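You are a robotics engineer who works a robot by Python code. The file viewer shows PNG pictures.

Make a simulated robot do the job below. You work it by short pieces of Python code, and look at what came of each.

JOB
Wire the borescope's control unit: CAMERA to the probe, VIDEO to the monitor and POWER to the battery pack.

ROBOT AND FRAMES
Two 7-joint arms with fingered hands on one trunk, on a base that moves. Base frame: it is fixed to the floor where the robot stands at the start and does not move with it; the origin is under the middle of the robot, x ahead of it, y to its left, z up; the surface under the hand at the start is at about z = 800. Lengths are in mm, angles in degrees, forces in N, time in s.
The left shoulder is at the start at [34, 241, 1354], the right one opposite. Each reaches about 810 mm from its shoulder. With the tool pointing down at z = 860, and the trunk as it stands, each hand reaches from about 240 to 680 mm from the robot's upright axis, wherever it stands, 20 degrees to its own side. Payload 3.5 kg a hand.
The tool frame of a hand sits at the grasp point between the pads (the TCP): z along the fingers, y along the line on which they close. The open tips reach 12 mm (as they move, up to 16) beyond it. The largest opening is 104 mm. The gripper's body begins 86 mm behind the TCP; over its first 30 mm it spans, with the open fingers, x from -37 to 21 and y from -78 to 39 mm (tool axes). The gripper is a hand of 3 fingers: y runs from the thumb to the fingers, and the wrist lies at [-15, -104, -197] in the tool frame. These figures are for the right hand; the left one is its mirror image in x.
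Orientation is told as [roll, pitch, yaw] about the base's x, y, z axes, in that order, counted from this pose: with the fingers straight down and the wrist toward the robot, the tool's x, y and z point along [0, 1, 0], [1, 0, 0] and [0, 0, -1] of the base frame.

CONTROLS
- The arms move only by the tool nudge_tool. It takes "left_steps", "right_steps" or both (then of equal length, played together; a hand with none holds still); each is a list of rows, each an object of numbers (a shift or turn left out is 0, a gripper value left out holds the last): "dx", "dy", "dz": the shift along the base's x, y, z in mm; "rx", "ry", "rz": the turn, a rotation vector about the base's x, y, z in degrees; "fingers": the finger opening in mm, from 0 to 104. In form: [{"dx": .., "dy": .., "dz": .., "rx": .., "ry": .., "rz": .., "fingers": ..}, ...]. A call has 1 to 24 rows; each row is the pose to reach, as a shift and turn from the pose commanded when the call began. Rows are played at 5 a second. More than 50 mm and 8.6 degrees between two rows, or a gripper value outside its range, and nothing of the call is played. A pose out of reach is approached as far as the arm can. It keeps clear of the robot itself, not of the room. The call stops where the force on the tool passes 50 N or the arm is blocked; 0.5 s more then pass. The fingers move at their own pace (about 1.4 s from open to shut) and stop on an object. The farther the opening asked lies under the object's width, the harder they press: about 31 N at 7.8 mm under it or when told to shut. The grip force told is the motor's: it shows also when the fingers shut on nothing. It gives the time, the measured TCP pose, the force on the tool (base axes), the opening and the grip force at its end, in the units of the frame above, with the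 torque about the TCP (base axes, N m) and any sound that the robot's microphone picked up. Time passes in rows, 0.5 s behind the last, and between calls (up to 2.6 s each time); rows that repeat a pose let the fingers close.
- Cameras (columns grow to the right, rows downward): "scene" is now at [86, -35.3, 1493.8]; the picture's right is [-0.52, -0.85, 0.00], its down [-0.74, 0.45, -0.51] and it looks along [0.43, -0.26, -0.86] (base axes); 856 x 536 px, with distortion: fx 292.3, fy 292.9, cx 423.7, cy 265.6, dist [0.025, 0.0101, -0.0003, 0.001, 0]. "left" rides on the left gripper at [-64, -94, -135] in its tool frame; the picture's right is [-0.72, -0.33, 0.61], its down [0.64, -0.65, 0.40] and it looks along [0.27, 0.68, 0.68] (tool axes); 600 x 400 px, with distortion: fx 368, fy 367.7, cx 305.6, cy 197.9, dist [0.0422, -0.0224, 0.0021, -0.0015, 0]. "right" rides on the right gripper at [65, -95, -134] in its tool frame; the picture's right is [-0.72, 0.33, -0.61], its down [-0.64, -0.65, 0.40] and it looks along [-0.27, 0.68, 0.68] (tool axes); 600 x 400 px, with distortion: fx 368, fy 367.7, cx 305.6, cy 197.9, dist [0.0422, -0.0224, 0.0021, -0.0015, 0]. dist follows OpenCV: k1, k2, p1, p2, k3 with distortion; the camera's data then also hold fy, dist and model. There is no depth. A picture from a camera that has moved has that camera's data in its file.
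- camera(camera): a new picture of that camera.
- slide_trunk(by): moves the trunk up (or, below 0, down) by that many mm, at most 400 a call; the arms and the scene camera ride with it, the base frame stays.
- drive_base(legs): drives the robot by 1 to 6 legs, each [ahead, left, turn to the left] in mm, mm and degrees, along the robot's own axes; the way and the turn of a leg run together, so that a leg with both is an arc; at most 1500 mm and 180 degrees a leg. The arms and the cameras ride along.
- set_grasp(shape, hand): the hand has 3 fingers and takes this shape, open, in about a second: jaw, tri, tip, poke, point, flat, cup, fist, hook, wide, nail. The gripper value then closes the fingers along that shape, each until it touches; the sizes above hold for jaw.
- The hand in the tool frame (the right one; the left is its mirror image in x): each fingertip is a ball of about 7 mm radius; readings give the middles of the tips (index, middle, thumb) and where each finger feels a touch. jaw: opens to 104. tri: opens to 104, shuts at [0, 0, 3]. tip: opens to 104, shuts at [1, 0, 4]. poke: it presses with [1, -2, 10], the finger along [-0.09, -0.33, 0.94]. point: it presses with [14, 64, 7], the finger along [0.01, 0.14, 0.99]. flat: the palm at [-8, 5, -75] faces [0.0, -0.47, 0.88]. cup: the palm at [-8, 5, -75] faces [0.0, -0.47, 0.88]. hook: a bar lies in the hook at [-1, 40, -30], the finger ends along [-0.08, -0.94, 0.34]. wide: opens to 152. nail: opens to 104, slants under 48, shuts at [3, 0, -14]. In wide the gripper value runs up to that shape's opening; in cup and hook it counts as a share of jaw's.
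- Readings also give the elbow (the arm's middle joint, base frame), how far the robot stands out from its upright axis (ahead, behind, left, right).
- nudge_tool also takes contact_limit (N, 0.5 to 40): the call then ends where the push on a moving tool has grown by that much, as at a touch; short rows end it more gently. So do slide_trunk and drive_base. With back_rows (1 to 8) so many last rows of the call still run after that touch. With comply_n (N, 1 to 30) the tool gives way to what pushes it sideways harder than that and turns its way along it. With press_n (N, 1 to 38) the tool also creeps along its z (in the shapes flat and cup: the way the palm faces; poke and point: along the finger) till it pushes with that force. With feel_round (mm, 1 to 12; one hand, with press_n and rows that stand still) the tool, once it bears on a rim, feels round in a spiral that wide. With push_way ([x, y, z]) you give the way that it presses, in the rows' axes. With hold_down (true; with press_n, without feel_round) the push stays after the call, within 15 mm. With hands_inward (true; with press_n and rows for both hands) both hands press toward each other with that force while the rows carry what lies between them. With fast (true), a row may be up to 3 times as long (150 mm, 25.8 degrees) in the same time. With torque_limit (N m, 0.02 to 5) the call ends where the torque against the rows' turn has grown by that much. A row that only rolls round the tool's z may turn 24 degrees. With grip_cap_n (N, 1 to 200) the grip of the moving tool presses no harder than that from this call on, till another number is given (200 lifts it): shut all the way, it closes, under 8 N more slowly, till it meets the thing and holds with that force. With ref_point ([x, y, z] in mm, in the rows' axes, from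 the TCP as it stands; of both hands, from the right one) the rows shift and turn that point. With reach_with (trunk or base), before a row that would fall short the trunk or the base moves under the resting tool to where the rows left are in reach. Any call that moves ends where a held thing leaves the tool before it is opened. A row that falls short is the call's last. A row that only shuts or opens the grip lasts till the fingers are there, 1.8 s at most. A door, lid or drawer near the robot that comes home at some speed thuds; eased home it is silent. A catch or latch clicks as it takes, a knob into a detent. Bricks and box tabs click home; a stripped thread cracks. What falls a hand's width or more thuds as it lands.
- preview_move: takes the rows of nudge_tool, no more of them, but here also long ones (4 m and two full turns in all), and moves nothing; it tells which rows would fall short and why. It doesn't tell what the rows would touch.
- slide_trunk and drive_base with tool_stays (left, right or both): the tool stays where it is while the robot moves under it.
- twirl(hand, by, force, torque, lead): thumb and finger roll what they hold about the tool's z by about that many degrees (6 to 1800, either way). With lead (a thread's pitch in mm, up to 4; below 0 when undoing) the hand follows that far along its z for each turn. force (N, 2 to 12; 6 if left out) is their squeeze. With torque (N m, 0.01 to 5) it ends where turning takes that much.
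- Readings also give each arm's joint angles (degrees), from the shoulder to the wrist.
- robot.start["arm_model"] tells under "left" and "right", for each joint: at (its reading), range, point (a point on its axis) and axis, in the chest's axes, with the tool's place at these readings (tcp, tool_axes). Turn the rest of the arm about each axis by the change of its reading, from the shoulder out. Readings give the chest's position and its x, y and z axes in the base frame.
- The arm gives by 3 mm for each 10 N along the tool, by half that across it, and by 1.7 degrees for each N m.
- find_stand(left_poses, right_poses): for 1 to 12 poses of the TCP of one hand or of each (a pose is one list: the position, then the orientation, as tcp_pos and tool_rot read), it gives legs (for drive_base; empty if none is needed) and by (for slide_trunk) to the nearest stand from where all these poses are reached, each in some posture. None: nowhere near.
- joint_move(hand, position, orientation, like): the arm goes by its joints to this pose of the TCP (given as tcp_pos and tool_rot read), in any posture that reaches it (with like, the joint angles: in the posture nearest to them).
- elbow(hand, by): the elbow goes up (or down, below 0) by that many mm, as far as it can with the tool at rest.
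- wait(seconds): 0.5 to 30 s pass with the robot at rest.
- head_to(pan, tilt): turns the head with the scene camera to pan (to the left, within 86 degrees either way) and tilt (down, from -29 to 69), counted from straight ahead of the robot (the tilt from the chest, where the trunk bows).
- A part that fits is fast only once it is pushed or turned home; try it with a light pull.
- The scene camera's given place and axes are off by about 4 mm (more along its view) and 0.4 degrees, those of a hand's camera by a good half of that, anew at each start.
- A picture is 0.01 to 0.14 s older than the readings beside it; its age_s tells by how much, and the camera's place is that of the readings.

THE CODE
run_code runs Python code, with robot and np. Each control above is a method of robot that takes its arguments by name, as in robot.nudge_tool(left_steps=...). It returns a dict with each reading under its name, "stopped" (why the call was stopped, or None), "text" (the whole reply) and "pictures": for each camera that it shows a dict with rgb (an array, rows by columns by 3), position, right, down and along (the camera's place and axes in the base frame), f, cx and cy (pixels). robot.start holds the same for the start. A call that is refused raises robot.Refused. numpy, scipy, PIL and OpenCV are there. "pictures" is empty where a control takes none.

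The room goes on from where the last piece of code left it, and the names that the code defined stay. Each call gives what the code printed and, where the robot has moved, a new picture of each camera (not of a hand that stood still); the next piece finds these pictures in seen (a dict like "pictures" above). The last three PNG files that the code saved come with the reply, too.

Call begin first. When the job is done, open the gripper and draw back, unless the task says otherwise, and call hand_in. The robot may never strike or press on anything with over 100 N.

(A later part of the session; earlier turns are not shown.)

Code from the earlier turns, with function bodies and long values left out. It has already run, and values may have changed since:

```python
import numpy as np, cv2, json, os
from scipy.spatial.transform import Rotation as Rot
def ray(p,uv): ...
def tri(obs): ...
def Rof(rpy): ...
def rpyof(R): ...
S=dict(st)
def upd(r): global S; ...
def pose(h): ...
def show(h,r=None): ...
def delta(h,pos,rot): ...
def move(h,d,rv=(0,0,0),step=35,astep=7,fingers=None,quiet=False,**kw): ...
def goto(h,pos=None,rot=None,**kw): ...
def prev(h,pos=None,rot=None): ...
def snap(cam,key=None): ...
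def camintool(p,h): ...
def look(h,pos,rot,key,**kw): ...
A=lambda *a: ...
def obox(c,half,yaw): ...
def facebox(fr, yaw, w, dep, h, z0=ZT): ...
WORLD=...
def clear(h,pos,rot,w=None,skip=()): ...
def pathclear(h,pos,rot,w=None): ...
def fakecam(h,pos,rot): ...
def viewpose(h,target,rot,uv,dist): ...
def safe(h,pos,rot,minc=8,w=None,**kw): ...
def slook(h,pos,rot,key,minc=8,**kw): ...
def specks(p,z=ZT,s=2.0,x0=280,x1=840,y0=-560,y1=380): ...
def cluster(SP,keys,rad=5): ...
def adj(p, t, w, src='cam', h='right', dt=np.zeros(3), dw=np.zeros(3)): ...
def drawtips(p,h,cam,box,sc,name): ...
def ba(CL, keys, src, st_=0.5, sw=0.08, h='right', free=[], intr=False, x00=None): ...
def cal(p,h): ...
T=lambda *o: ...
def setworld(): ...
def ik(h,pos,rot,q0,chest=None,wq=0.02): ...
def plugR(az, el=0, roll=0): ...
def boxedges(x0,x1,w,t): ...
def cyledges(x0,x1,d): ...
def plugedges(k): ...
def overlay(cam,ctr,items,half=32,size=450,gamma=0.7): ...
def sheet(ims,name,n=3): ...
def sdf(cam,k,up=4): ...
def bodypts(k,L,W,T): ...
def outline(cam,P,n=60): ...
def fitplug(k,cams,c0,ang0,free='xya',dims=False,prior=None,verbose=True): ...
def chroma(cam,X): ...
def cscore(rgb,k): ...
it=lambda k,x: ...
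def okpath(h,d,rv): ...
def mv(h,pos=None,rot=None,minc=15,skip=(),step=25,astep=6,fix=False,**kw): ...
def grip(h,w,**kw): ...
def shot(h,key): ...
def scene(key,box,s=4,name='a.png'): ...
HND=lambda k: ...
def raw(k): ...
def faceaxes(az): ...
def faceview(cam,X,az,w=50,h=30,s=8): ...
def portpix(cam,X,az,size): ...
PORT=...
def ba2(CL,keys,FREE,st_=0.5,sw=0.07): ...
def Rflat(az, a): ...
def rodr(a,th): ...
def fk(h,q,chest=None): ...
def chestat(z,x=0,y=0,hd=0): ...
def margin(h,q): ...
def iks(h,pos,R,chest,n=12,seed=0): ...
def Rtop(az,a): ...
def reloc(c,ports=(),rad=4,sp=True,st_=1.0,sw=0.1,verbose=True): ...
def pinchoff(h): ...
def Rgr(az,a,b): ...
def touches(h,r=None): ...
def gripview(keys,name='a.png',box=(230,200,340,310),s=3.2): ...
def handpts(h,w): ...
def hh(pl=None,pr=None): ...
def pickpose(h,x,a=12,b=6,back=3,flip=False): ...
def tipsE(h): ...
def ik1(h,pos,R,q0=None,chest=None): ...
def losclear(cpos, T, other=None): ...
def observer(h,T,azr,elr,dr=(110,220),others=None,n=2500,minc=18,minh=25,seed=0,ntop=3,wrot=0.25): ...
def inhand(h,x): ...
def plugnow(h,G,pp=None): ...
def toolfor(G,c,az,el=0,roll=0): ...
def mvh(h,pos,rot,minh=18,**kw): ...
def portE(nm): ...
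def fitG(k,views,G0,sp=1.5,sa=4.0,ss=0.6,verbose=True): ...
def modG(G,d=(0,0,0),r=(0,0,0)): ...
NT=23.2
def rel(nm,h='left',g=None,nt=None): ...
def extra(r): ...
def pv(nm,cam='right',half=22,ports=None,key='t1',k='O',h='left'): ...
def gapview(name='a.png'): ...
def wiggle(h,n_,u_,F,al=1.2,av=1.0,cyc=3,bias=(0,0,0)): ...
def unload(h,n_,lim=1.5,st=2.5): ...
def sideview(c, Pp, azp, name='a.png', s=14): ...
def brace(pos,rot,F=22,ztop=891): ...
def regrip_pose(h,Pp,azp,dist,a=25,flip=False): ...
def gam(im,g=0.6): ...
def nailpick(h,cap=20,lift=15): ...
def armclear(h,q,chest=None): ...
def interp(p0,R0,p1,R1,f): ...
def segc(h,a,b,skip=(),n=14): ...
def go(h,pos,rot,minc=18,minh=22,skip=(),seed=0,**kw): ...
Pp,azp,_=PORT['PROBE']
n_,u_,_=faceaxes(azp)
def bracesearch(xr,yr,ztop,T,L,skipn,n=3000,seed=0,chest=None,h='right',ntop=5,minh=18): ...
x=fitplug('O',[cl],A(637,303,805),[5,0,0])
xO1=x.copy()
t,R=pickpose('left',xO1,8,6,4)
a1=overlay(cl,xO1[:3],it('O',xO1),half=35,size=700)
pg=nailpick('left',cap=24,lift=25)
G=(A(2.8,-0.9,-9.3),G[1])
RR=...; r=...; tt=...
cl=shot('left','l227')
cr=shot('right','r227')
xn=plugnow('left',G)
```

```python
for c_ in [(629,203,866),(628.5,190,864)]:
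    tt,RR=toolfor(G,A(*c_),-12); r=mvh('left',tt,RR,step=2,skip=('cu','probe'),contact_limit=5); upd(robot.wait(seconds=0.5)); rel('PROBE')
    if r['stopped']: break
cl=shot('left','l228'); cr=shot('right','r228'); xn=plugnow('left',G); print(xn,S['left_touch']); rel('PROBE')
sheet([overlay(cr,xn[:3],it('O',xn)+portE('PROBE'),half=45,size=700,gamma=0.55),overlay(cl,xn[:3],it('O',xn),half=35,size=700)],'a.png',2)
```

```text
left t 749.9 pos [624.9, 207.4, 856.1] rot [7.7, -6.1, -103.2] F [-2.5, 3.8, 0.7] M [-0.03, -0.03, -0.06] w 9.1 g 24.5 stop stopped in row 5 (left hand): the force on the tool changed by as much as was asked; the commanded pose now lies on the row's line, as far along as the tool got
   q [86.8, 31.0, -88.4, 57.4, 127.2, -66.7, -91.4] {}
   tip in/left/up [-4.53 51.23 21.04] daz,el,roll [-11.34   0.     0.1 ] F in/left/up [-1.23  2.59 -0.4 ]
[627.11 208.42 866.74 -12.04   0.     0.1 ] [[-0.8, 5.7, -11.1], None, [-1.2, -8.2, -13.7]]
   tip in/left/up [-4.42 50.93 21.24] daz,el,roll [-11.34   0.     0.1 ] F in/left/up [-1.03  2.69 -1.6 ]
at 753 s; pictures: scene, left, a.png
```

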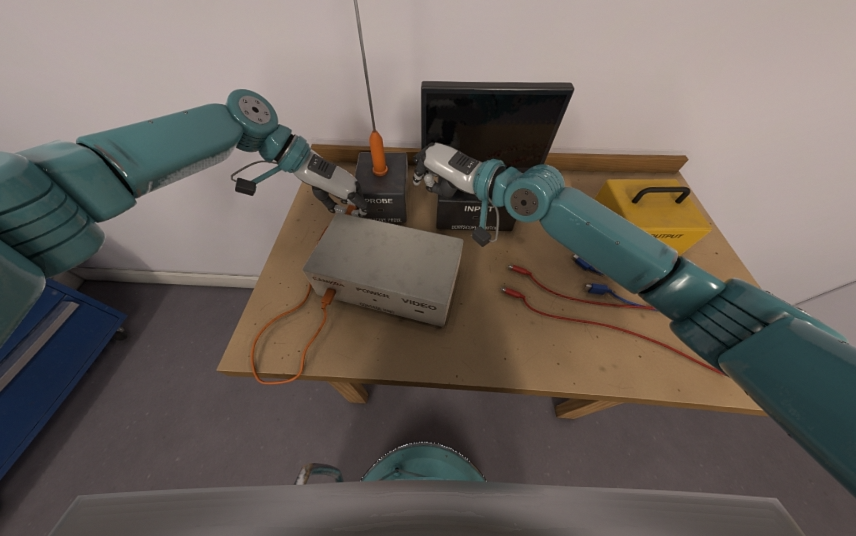

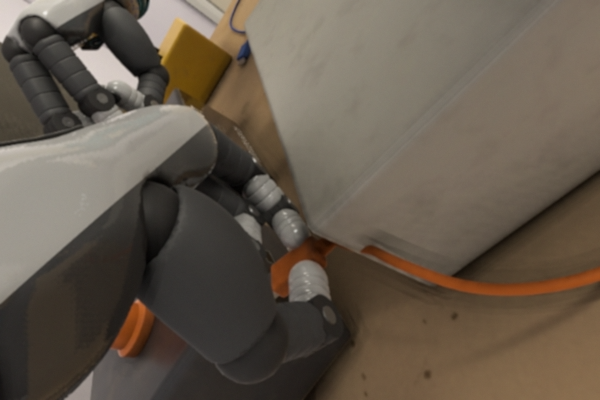

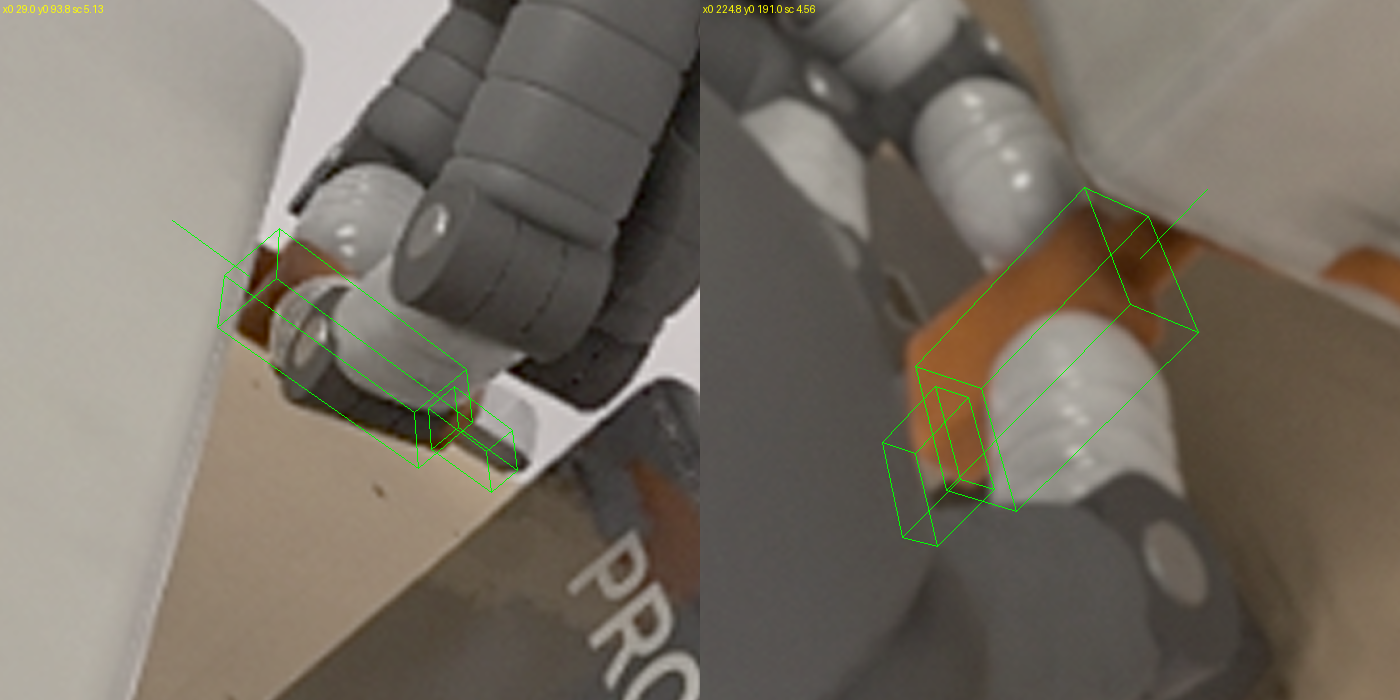

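```python
tt,RR=toolfor(G,A(630,232,866),-12); r=mvh('left',tt,RR,step=4,skip=('cu','probe'),contact_limit=8)
tt,RR=toolfor(G,A(642,290,862),-5); r=mvh('left',tt,RR,step=8,skip=('cu','probe'),contact_limit=5)
r=upd(robot.drive_base(legs=[[45,0,0]],tool_stays='both')); print(r['stopped'],r['robot x, y, heading'],r['stands out']); show('left'); show('right')
cl=shot('left','l229'); xn=plugnow('left',G); print(xn,S['left_touch'])
sheet([overlay(cl,xn[:3],it('O',xn),half=35,size=700)],'a.png',1)
```

```text
left t 754.8 pos [628.9, 229.4, 854.2] rot [7.8, -6.2, -103.1] F [0.1, -0.4, -0.1] M [0.0, 0.0, 0.0] w 9.2 g 24.1 stop None
   q [86.3, 31.9, -87.1, 54.5, 127.4, -69.5, -94.3] {}
left t 757.7 pos [640.7, 290.7, 854.6] rot [7.8, -6.4, -96.2] F [0.0, 0.0, -1.3] M [0.02, 0.01, -0.03] w 9.2 g 23.9 stop None
   q [84.8, 36.5, -84.2, 50.7, 127.2, -70.8, -95.7] {}
None [76.1, 63.4, -0.5] [604.0, 240.0, 504.0, 436.0]
left t 759.2 pos [641.1, 290.5, 854.3] rot [7.8, -6.3, -96.3] F [0.7, 0.1, -0.3] M [-0.03, 0.0, 0.01] w 9.4 g 24.3 stop None
right t 759.2 pos [653.1, 70.3, 923.9] rot [-9.9, -42.2, 59.8] F [-0.7, 0.5, -0.3] M [0.05, -0.01, 0.02] w 0.0 g 0.0 stop None
[642.42 292.09 863.93  -5.14  -0.    -0.2 ] [[-1.0, 5.9, -11.3], None, [-3.2, -9.8, -13.2]]
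at 760 s; pictures: scene, left, a.png
```

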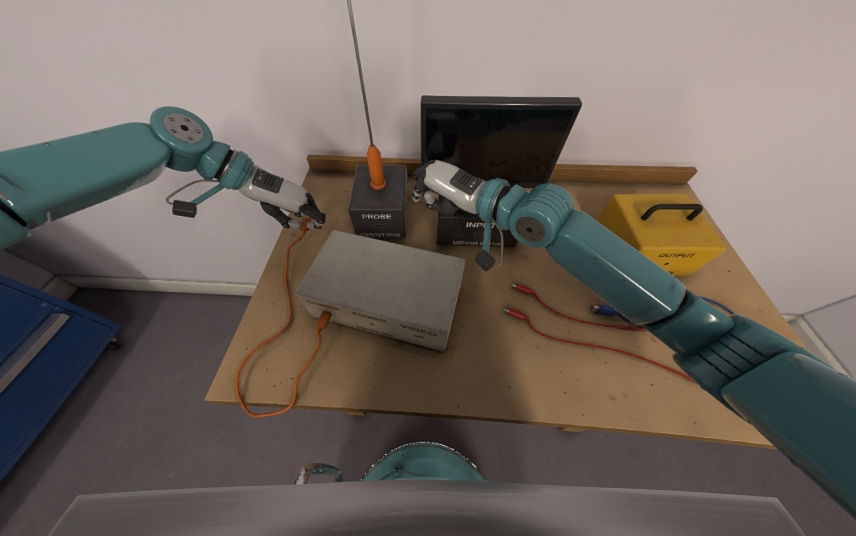

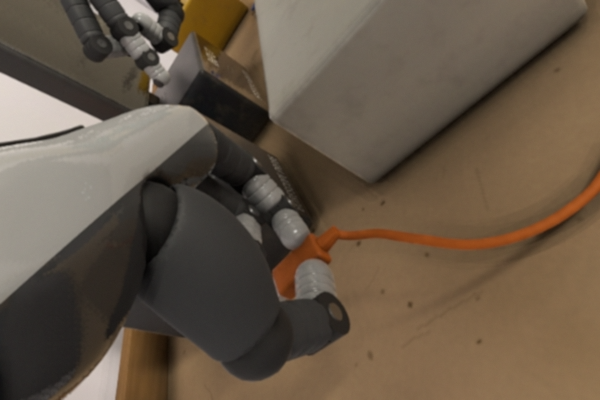

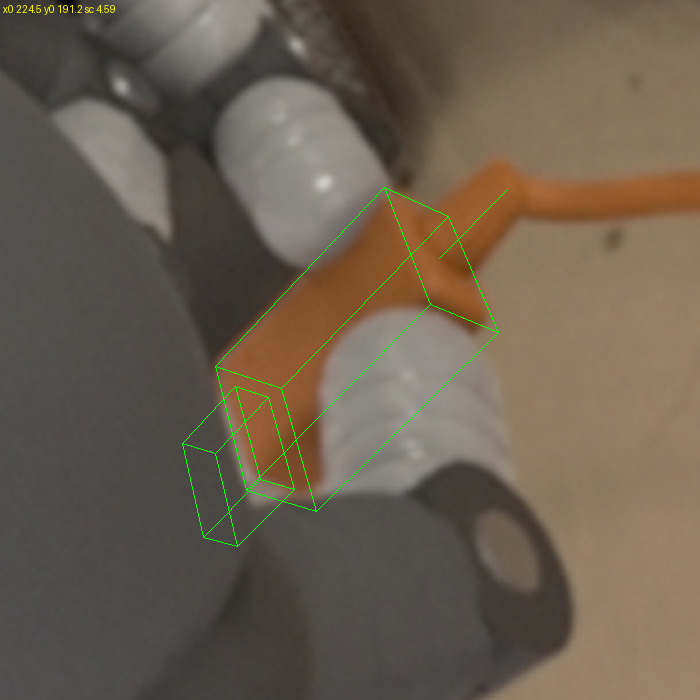

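```python
c_,hf,Rb=WORLD['cu']
print(c_+Rb@A(hf[0],hf[1],0), c_+Rb@A(-hf[0],hf[1],0))
go('right',A(600,-30,960),Rof([-8,-38,57]),step=15)
go('right',A(570,-90,965),Rof([-5,-30,50]),step=15)
for c_ in [(632,250,902),(628,152,903)]:
    tt,RR=toolfor(G,A(*c_),-8); r=mvh('left',tt,RR,step=8,minc=10,contact_limit=3)
for y,z in [(120,900),(95,890),(85,870),(85,846),(100,846),(120,846),(140,846),(152,846)]:
    tt,RR=toolfor(G,A(627,y,z),-3); c=clear('left',tt,RR); print(y,z,{k:v for k,v in c.items() if v<40},hh(pl=(tt,RR)))
```

```text
[603.57 224.9  845.5 ] [466.41 261.65 845.5 ]
right t 761.7 pos [601.5, -31.5, 960.6] rot [-8.1, -38.1, 57.3] F [0.0, -0.3, -0.4] M [0.0, 0.01, 0.0] w 0.0 g 0.0 stop None
   q [43.4, 49.1, -42.1, 120.7, 57.8, -30.0, -3.9] {'cu': 39.8, 'mon': 28.2, 'screen': 30.1, 'probe': 29.4}
right t 763.2 pos [570.0, -89.1, 964.8] rot [-5.0, -30.1, 50.0] F [-0.1, -0.2, -0.7] M [0.01, 0.02, -0.03] w 0.0 g 0.0 stop None
   q [39.8, 60.5, -35.7, 129.5, 58.0, -37.7, 6.7] {}
left t 766.1 pos [629.8, 246.8, 894.0] rot [7.8, -6.2, -98.9] F [0.3, 0.5, 0.5] M [-0.02, 0.05, 0.02] w 9.4 g 23.8 stop None
   q [88.1, 46.0, -86.1, 78.2, 123.7, -63.3, -80.5] {'cu': 22.3}
left t 770.6 pos [625.6, 152.0, 891.0] rot [7.9, -6.2, -99.4] F [0.1, 0.0, -0.1] M [-0.03, -0.01, 0.0] w 9.1 g 23.9 stop None
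   q [89.3, 35.8, -88.5, 80.6, 118.6, -55.8, -69.2] {'cu': 19.0, 'probe': 20.7, 'rod': 28.8}
120 900 {'cu': 30.6, 'probe': 23.3, 'rod': 26.3} 158.5
95 890 {'cu': 33.5, 'probe': 20.5, 'rod': 21.1} 135.9
85 870 {'cu': 29.9, 'mon': 27.0, 'probe': 19.2, 'rod': 18.5} 129.3
85 846 {'cu': 22.9, 'mon': 18.9, 'probe': 17.6, 'rod': 18.5} 133.4
100 846 {'cu': 19.1, 'mon': 33.7, 'probe': 16.3, 'rod': 22.2} 147.9
120 846 {'cu': 14.0, 'probe': 15.1, 'rod': 26.3} 167.3
140 846 {'cu': 9.0, 'probe': 15.1, 'rod': 29.9} 186.8
152 846 {'cu': 6.0, 'probe': 15.1, 'rod': 32.2} 198.5
at 771 s; pictures: scene, right, left
```

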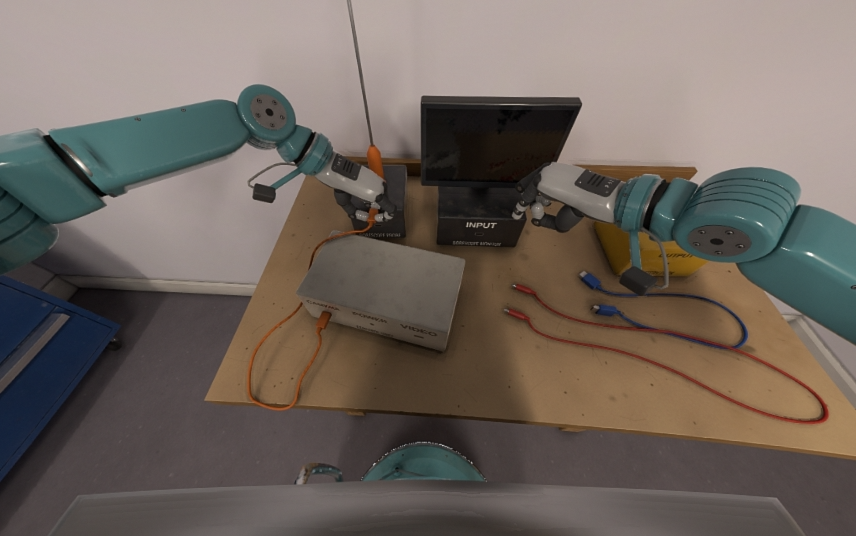

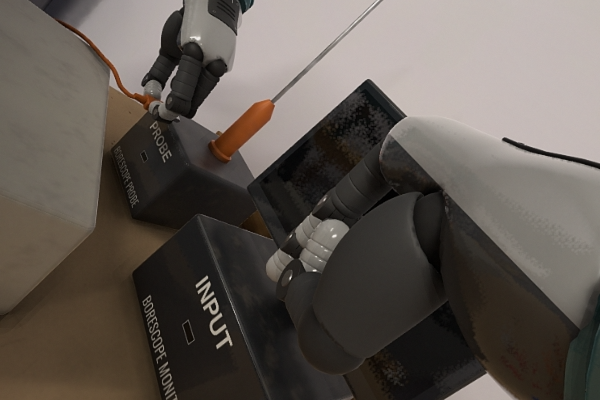

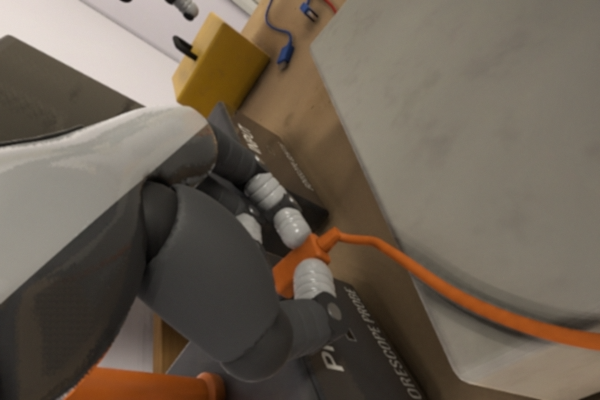

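```python
for c_ in [(628,110,895),(628,85,878),(628,84,858),(628,84,842)]:
    tt,RR=toolfor(G,A(*c_),-6); r=mvh('left',tt,RR,step=5,minc=12,contact_limit=3); upd(robot.wait(seconds=0.5)); rel('PROBE')
    if r['stopped']: break
cl=shot('left','l230'); cr=shot('right','r230'); xn=plugnow('left',G); print(xn,S['left_touch'])
sheet([overlay(cr,xn[:3],it('O',xn),half=45,size=700,gamma=0.55),overlay(cl,xn[:3],it('O',xn),half=35,size=700)],'a.png',2)
```

```text
left t 772.9 pos [626.3, 106.3, 887.1] rot [7.6, -6.1, -97.4] F [-0.4, -0.4, 0.6] M [0.01, -0.02, 0.01] w 9.1 g 24.1 stop None
   q [90.2, 30.0, -91.1, 79.5, 116.3, -51.0, -63.0] {'cu': 25.9, 'probe': 18.9, 'rod': 18.7}
   tip in/left/up [ -1.98 -47.26  50.76] daz,el,roll [-5.56 -0.2   0.1 ] F in/left/up [0.1 0.1 0. ]
left t 775.2 pos [626.6, 83.6, 868.6] rot [8.1, -6.2, -96.9] F [0.2, 0.2, 0.4] M [0.01, -0.01, -0.04] w 9.1 g 24.2 stop None
   q [88.3, 26.5, -91.8, 77.7, 113.8, -48.0, -61.6] {'cu': 35.0, 'mon': 28.9, 'probe': 16.8, 'rod': 12.4}
   tip in/left/up [ -1.48 -69.39  32.77] daz,el,roll [-5.    0.3  -0.01] F in/left/up [-0.5   0.29 -0.8 ]
left t 777.4 pos [626.0, 83.7, 847.1] rot [7.6, -6.1, -97.0] F [0.0, 0.0, 0.1] M [0.01, -0.02, 0.0] w 9.1 g 23.6 stop None
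   q [87.2, 25.7, -93.2, 75.9, 115.2, -46.8, -63.8] {'cu': 29.7, 'mon': 22.4, 'probe': 15.4, 'rod': 12.2}
   tip in/left/up [ -2.1  -69.69  10.96] daz,el,roll [-5.16 -0.2   0.1 ] F in/left/up [-0.01  0.7   0.3 ]
left t 779.1 pos [627.7, 82.7, 833.9] rot [7.5, -6.1, -97.5] F [-0.6, 0.8, 0.5] M [-0.04, 0.05, -0.03] w 9.1 g 23.8 stop None
   q [85.3, 24.6, -92.6, 73.6, 115.2, -47.0, -66.2] {'table': 36.7, 'cu': 24.6, 'mon': 17.5, 'probe': 13.9, 'rod': 12.2}
   tip in/left/up [ -0.08 -70.79  -2.48] daz,el,roll [-5.67 -0.3   0.11] F in/left/up [ 0.79  0.51 -0.1 ]
[629.7   84.49 843.14  -6.37  -0.3    0.11] [[-0.6, 6.5, -11.4], None, [-1.0, -9.5, -12.2]]
at 781 s; pictures: scene, left, a.png
```

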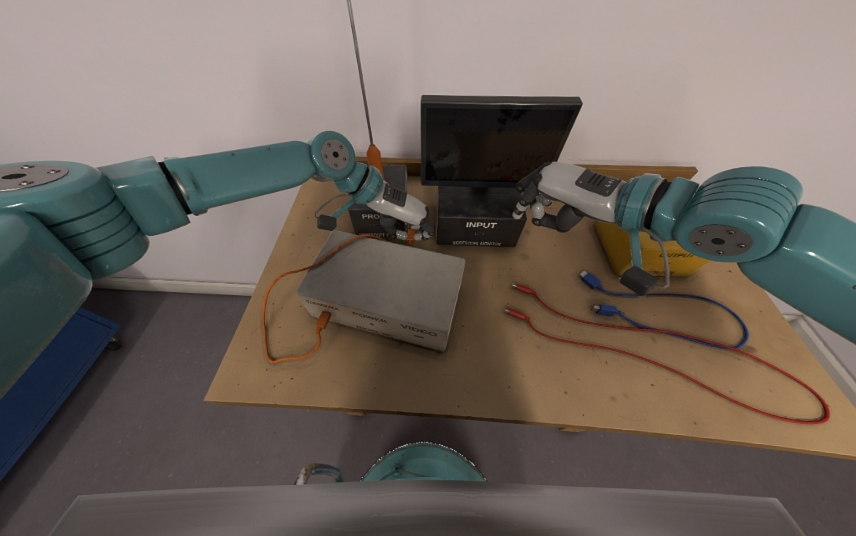

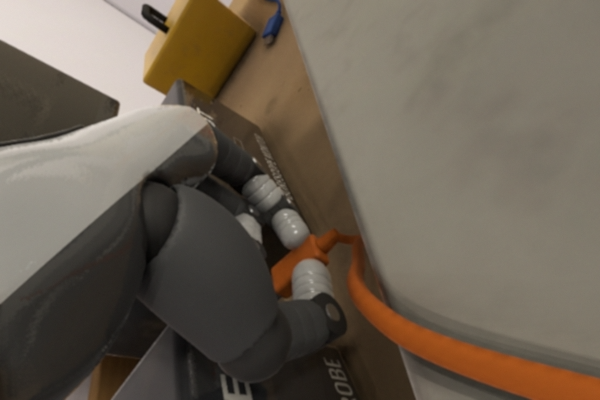

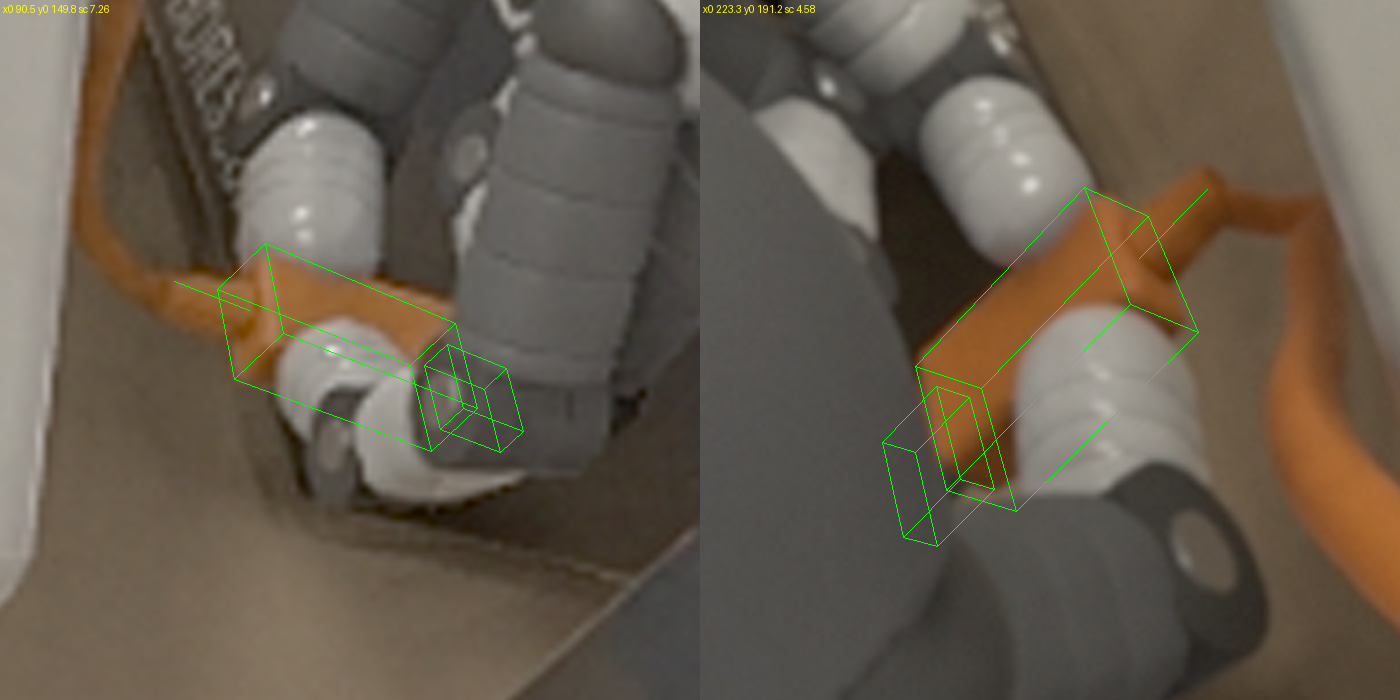

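```python
x2=fitplug('O',[cl,cr],xn[:3],xn[3:6],free='xyzaer')
x3=xn.copy(); x3[4]=9; x3[0]-=1; x3[2]+=1.2
sheet([overlay(c,xn[:3],it('O',xx),half=30,size=600,gamma=0.55) for xx in (x2,x3) for c in (cr,cl)],'a.png',2)
```

```text
O c [619.81  83.49 844.08] az,el,roll [-18.56   8.01  53.41] dims [28. 16.  9.] med|r| 1.91
at 781 s; pictures: a.png
```

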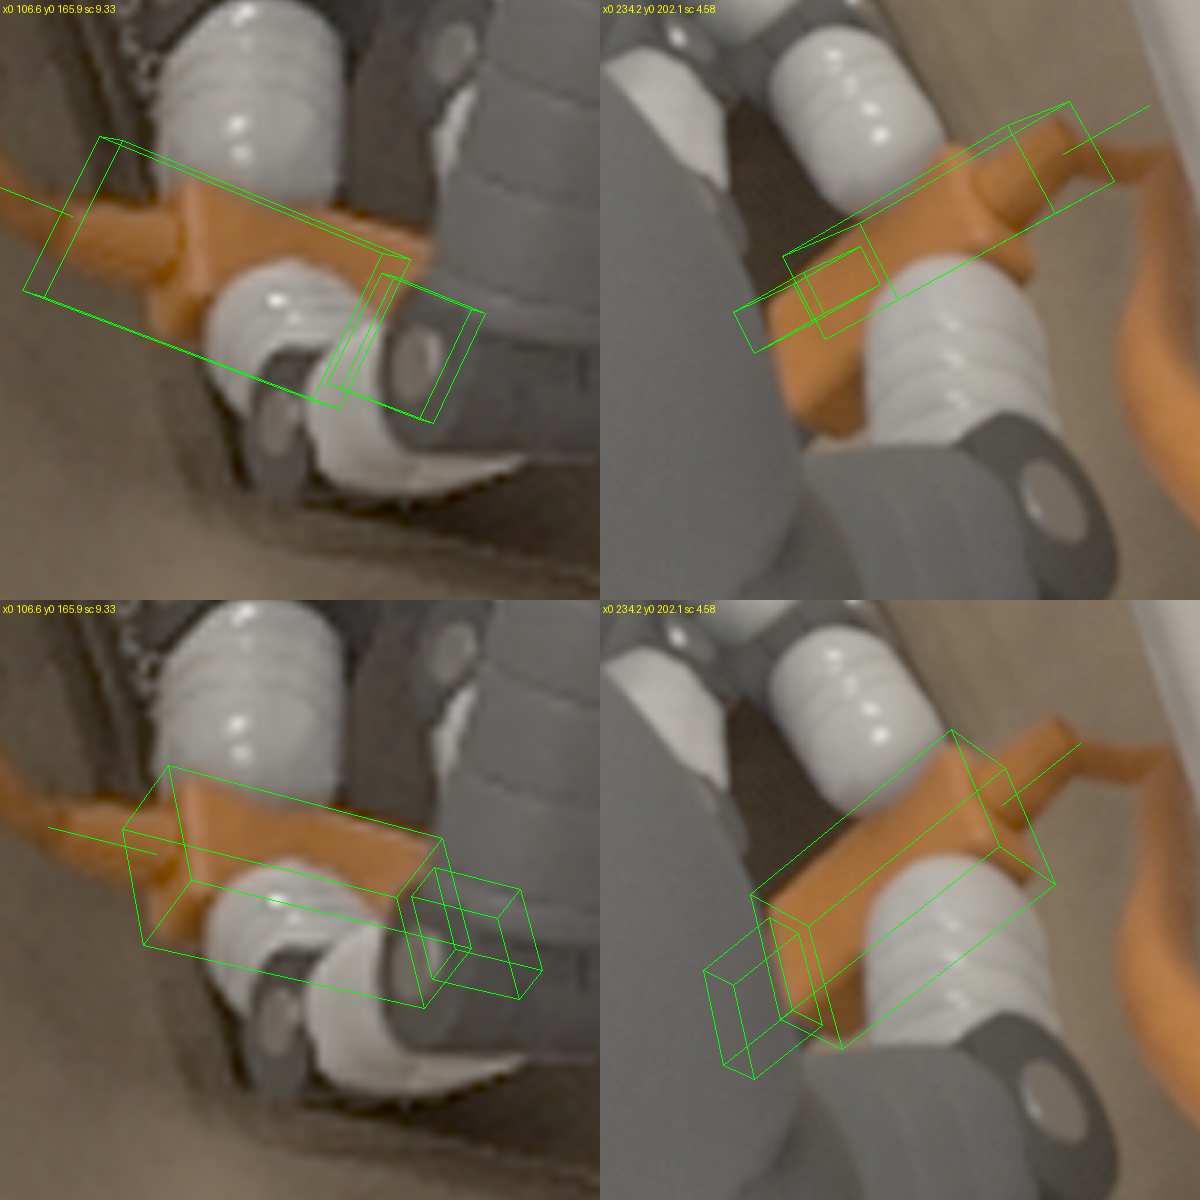

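```python
x3=xn.copy(); x3[4]=7.5; x3[0]-=0.5; x3[2]+=1.0; G=inhand('left',x3); print(G[0])
WORLD['cu']=(WORLD['cu'][0]-1.5*WORLD['cu'][2][:,0],WORLD['cu'][1]-A(1.5,0,0),WORLD['cu'][2])
L=[toolfor(G,Pp-(NT+g)*n_+A(0,dy,0),azp,el) for g,dy,el in((3,0,3),(-9,0,12),(3,-35,6))]+[pose('left')]
for tt,RR in L: print(tt,rpyof(RR),clear('left',tt,RR))
def observer2(h,T,azr,elr,dr=(110,220),others=None,n=4000,minc=15,minh=20,seed=0,ntop=4,roll=90,wrot=0.15,chest=None,minlos=3):
    rs=np.random.RandomState(seed); T=np.array(T,float); cand=[]; c0=fakecam(h,[0,0,0],np.eye(3)); Rn=pose(h)[1]
    for i in range(n):
        az,el,dist=rs.uniform(*azr),rs.uniform(*elr),rs.uniform(*dr)
        w=A(np.cos(np.radians(el))*np.cos(np.radians(az)),np.cos(np.radians(el))*np.sin(np.radians(az)),np.sin(np.radians(el)))
        if losclear(T-w*dist,T)<minlos: continue
        uv=(rs.uniform(45,215),rs.uniform(45,350)) if rs.rand()<0.7 else (rs.uniform(200,520),rs.uniform(40,70))
        if h=='left': uv=(611-uv[0],uv[1])
        o,v=ray(c0,uv)
        R=Rot.align_vectors([w,Rn@A(0,0,1)],[v,A(0,0,1)],weights=[1e4,1])[0].as_matrix()
        R=rodr(w,np.radians(rs.uniform(-roll,roll)))@R
        pos=T-w*dist-R@o; cl_=min(clear(h,pos,R).values())
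        if cl_<minc: continue
        m=min((hh(op,(pos,R)) if h=='right' else hh((pos,R),op)) for op in (others or [None]))
        if m<minh: continue
        cand.append((dist+wrot*np.degrees(Rot.from_matrix(R@Rn.T).magnitude())-2*min(cl_,25),pos,R,az,el,dist,uv,cl_,m))
    cand.sort(key=lambda c:c[0]); out=[]; print(len(cand),'candidates')
    for c in cand[:120]:
        q,e=ik1(h,c[1],c[2],chest=chest)
        if e<1 and margin(h,q)>10 and armclear(h,q,chest)>15:
            print('tcp',c[1].round(),'rpy',rpyof(c[2]).round(),'az/el/d',round(c[3]),round(c[4]),round(c[5]),'uv',np.round(c[6]),'cl',c[7],'hh',c[8],'q',q.round()); out.append((c[1],c[2]))
            if len(out)>=ntop: break
    return out
ob=observer2('right',Pp-4*n_,(66,84),(-32,-10),dr=(150,330),n=8000,others=L[:3],ntop=6)
```

```text
[  2.44  -0.73 -10.34]
[625.46 151.1  835.19] [  2.98  -6.28 -91.35] {'table': 39.6, 'cu': 11.7, 'mon': 85.2, 'screen': 80.1, 'probe': 9.5, 'rod': 23.4, 'bat': 435.2}
[639.1  150.93 835.01] [ 12.03  -6.1  -92.33] {'table': 38.9, 'cu': 14.7, 'mon': 84.3, 'screen': 76.7, 'probe': 3.9, 'rod': 28.7, 'bat': 435.4}
[626.   116.09 835.1 ] [  5.99  -6.23 -91.68] {'table': 39.4, 'cu': 18.0, 'mon': 51.3, 'screen': 64.1, 'probe': 12.4, 'rod': 23.3, 'bat': 400.2}
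[627.9  82.8 833.7] [  7.5  -6.1 -97.5] {'table': 37.9, 'cu': 29.9, 'mon': 17.8, 'screen': 51.0, 'probe': 11.8, 'rod': 9.1, 'bat': 368.4}
483 candidates
tcp [664.  57. 952.] rpy [-68. -28. 112.] az/el/d 67 -12 249 uv [ 88. 136.] cl 24.9 hh 25.3 q [ 68.  39. -79.  97.  18.  11.  -9.]
tcp [ 649.   95. 1006.] rpy [-82.  -2. 121.] az/el/d 71 -26 250 uv [51. 57.] cl 39.3 hh 20.6 q [ 84.  37. -90. 104.  29.   2. -38.]
tcp [664.  83. 990.] rpy [-77.  -7. 122.] az/el/d 75 -23 252 uv [78. 80.] cl 26.1 hh 22.8 q [  93.   36. -103.   98.   46.   12.  -42.]
tcp [ 651.   87. 1000.] rpy [-82.  -3. 126.] az/el/d 75 -24 253 uv [58. 71.] cl 39.5 hh 24.2 q [ 90.  37. -99.  99.  32.  13. -37.]
tcp [660.  59. 944.] rpy [-33. -51.  99.] az/el/d 68 -16 262 uv [ 84. 279.] cl 24.3 hh 21.9 q [ 79.  36. -93.  81.  21.  32.  31.]
tcp [662.  62. 963.] rpy [-69. -19. 119.] az/el/d 72 -17 260 uv [ 98. 139.] cl 27.2 hh 23.8 q [ 79.  39. -89.  94.   6.  16.   3.]
at 781 s; pictures: none, as the robot has not moved
```

```python
for dy,el in [(-45,6),(-20,5),(0,5)]:
    tt,RR=toolfor(G,Pp-(NT+5)*n_+A(0,dy,-2),azp,el); r=mvh('left',tt,RR,step=4,minc=7,contact_limit=3); upd(robot.wait(seconds=0.5)); rel('PROBE')
    if r['stopped']: break
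pe,Re=ob[5]
go('right',pe+A(-70,-30,25),Re,step=20)
go('right',pe+A(-5,0,0),Re,step=10)
cl=shot('left','l231'); cr=shot('right','r231'); xn=plugnow('left',G); print(xn,S['left_touch'],portpix(cr,*PORT['PROBE']))
sheet([overlay(cr,xn[:3]+8*n_,it('O',xn)+portE('PROBE'),half=35,size=700,gamma=0.55),overlay(cl,xn[:3],it('O',xn),half=35,size=700)],'a.png',2)
```

```text
left t 782.3 pos [624.6, 106.1, 831.7] rot [6.2, -6.3, -91.5] F [-0.1, 0.4, 0.0] M [0.0, 0.02, 0.02] w 9.2 g 23.7 stop None
   q [85.6, 29.6, -93.9, 79.2, 112.7, -43.4, -59.2] {'table': 37.4, 'cu': 18.3, 'mon': 17.8, 'probe': 11.8, 'rod': 9.1}
   tip in/left/up [ -3.93 -45.3   -0.79] daz,el,roll [ 0.21  6.2  -0.07] F in/left/up [-0.29 -0.7   0.6 ]
left t 784.6 pos [622.1, 131.0, 833.4] rot [5.3, -6.3, -91.3] F [-0.6, 0.0, 0.0] M [0.01, 0.02, -0.01] w 9.2 g 23.9 stop None
   q [85.3, 32.8, -93.3, 79.4, 115.3, -45.4, -62.5] {'table': 36.0, 'cu': 12.8, 'probe': 13.2, 'rod': 22.8}
   tip in/left/up [ -6.54 -20.29   0.53] daz,el,roll [ 0.31  5.31 -0.06] F in/left/up [ 0.3 -0.4 -0.4]
left t 787.4 pos [624.0, 150.9, 833.7] rot [4.8, -6.2, -91.9] F [0.8, -1.8, -2.0] M [0.0, 0.01, 0.04] w 9.1 g 24.5 stop None
   q [84.4, 34.9, -91.7, 78.6, 116.7, -48.1, -65.8] {'table': 37.4, 'cu': 7.7, 'probe': 13.2, 'rod': 27.7}
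   tip in/left/up [-4.96 -0.06  0.61] daz,el,roll [-0.34  4.81 -0.05] F in/left/up [-0.09 -0.5   0.4 ]
right t 791.0 pos [590.1, 30.6, 987.3] rot [-69.4, -19.3, 119.0] F [-0.2, 0.7, 0.7] M [-0.02, -0.02, 0.05] w 0.0 g 0.1 stop None
   q [52.9, 46.8, -56.3, 115.4, 108.8, -19.1, -109.4] {}
right t 793.1 pos [657.4, 64.9, 961.6] rot [-69.0, -19.5, 119.8] F [-0.4, 0.7, -0.4] M [0.02, -0.02, -0.03] w 0.0 g 0.1 stop None
   q [54.2, 31.7, -52.7, 94.8, 114.4, -28.7, -122.0] {'screen': 32.2}
[625.52 152.93 844.17  -1.04   4.81  -0.05] [[-0.9, 6.4, -8.8], None, [-2.9, -9.3, -12.7]] (array([ 88.65, 152.38]), array([653.75, 164.6 , 839.62]), 6.913518905639648)
at 794 s; pictures: scene, right, left, a.png
```

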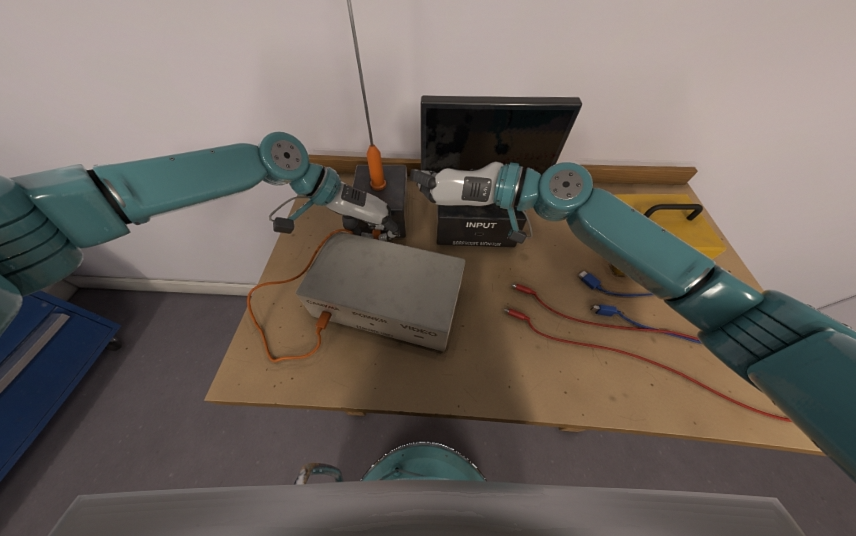

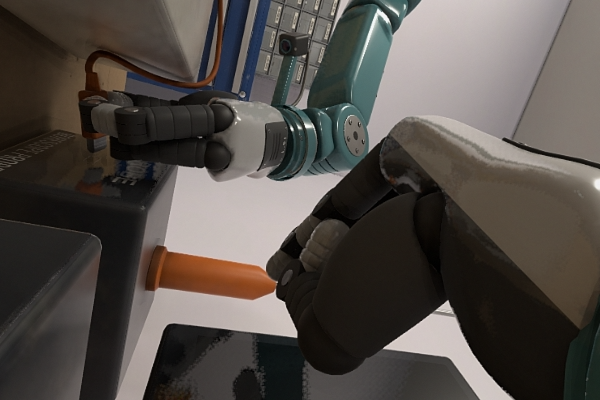

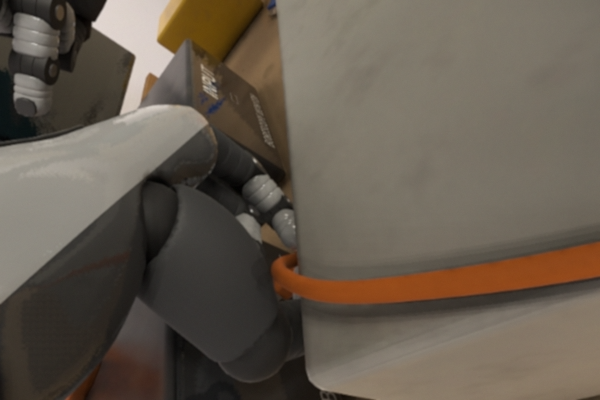

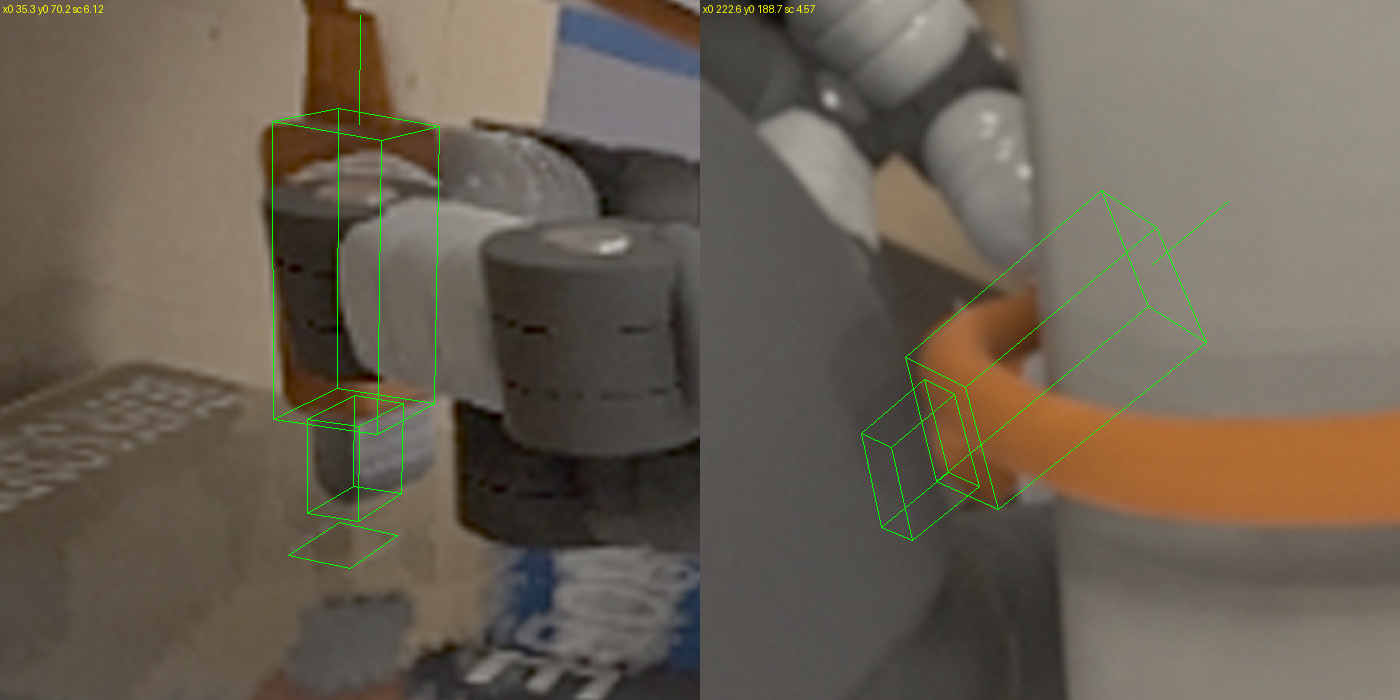

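```python
x4=xn.copy(); x4[4]+=6; x4[0]-=1.2; x4[2]+=0.0
def zoom(c,ctr,items,half=14,size=700,g=0.6):
    a=overlay(c,ctr,[],half=half,size=size,gamma=g).astype(float); lo,hi=np.percentile(a[30:],[1,99]); b=overlay(c,ctr,items,half=half,size=size,gamma=g)
    o=np.clip((a-lo)/(hi-lo)*255,0,255).astype(np.uint8); m=(b[...,1]==255)&(b[...,0]==0); o2=o.copy(); o2[m]=(0,255,0); return [o2,o]
sheet(zoom(cr,Pp-3*n_,it('O',x4)+portE('PROBE'),half=18),'a.png',2)
print(cr['position'],cr['right'],cr['down'])
```

```text
[566.28 -89.25 921.54] [-0.28 -0.15  0.95] [ 0.91 -0.36  0.21]
at 794 s; pictures: a.png
```

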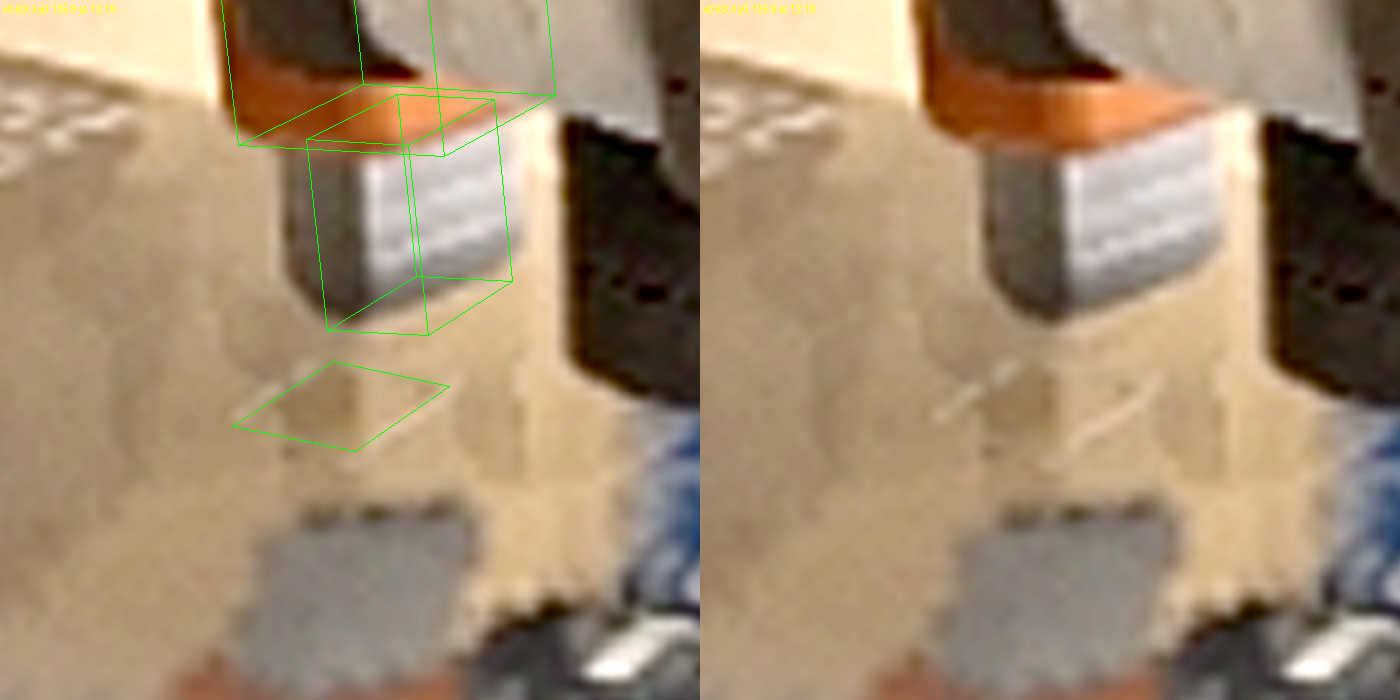

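```python
x5=xn.copy(); x5[:3]+=[-1.5,0.6,1.0]; x5[5]=17
z=zoom(cr,Pp-12*n_,it('O',x5)+portE('PROBE'),half=28); z2=zoom(cr,Pp-3*n_,it('O',x5)+portE('PROBE'),half=16)
sheet([z[0],z2[0]],'a.png',2)
G=inhand('left',x5); print(G[0])
for roll in (17,10,5,0):
    o=[]
    for g,el in((2,5),(-2,6),(-9,12)):
        tt,RR=toolfor(G,Pp-(NT+g)*n_,azp,el,roll); c=clear('left',tt,RR); o.append((c['cu'],c['probe'],hh(pl=(tt,RR))))
    print(roll,rpyof(RR),o)
```

```text
[  1.01  -1.17 -11.52]
17 [ 12.03  -6.14 -92.34] [(12.3, 8.7, 48.4), (15.3, 5.5, 47.6), (15.9, 2.3, 48.2)]
10 [ 12.32 -12.98 -93.85] [(9.7, 9.1, 57.5), (12.5, 5.9, 56.8), (13.3, 2.5, 57.4)]
5 [ 12.65 -17.86 -94.97] [(7.7, 9.2, 64.5), (10.6, 6.0, 63.8), (11.0, 2.6, 64.1)]
0 [ 13.09 -22.74 -96.17] [(5.5, 9.2, 70.6), (8.1, 6.0, 70.0), (8.7, 2.7, 70.0)]
at 794 s; pictures: a.png
```

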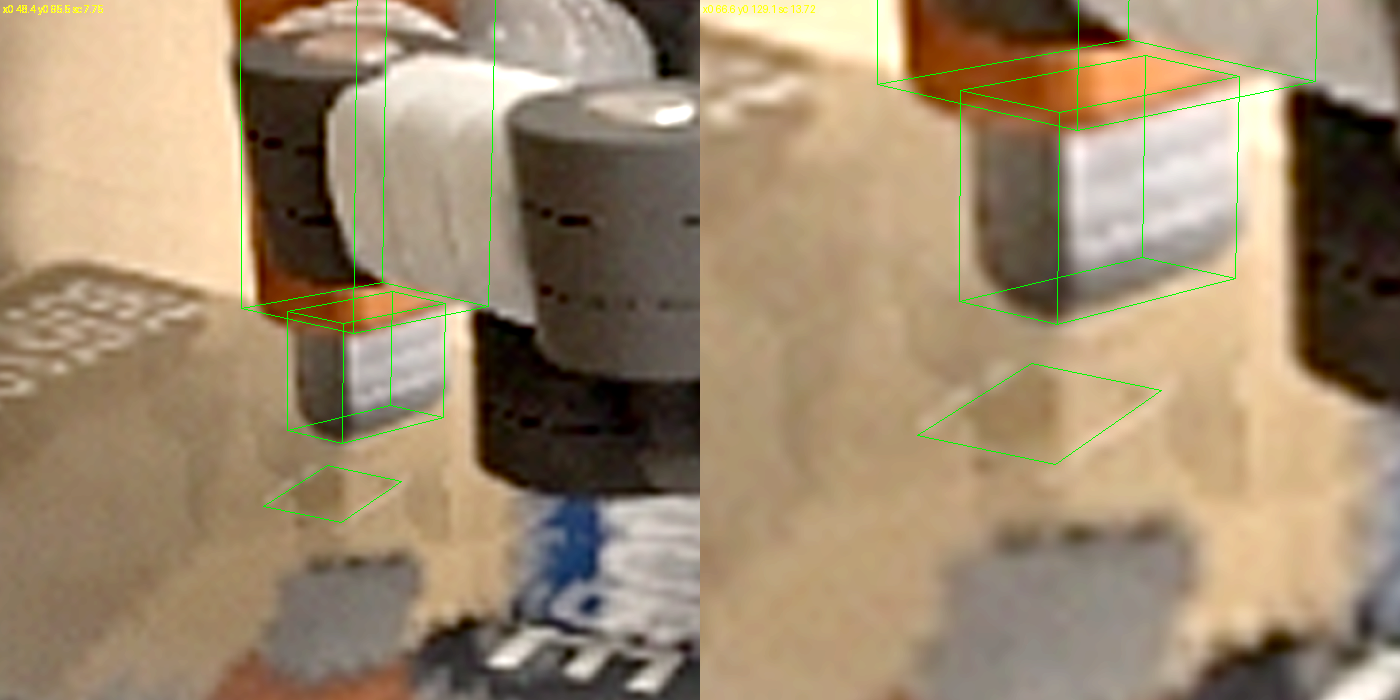

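```python
def look(nm,key,k='O',h='left',cam='right',half=16,back=3,g=None):
    c=shot(cam,key); Pq,aq,_=PORT[nm]; nq=faceaxes(aq)[0]; x=plugnow(h,g or G)
    sheet(zoom(c,Pq-back*nq,it(k,x)+portE(nm),half=half),'a.png',2); rel(nm,h,g); print(S[h+'_touch']); return c
tt,RR=toolfor(G,Pp-(NT+3)*n_+A(0,0,-1.9),azp,4,4); r=mvh('left',tt,RR,step=2,astep=2,skip=('cu','probe'),contact_limit=4)
cr=look('PROBE','r232')
```

```text
left t 796.0 pos [628.1, 149.0, 833.8] rot [4.4, -19.2, -92.2] F [-0.2, -0.7, 0.6] M [-0.03, 0.0, 0.03] w 8.7 g 24.1 stop None
   q [74.8, 36.0, -80.9, 72.9, 128.2, -51.2, -81.6] {'table': 30.2, 'rod': 27.8}
   tip in/left/up [-2.16  1.2   0.51] daz,el,roll [0.28 4.12 4.07] F in/left/up [0.7  0.41 0.6 ]
[[-0.4, 6.1, -8.8], None, [-2.8, -8.5, -11.1]]
at 797 s; pictures: scene, left, a.png
```

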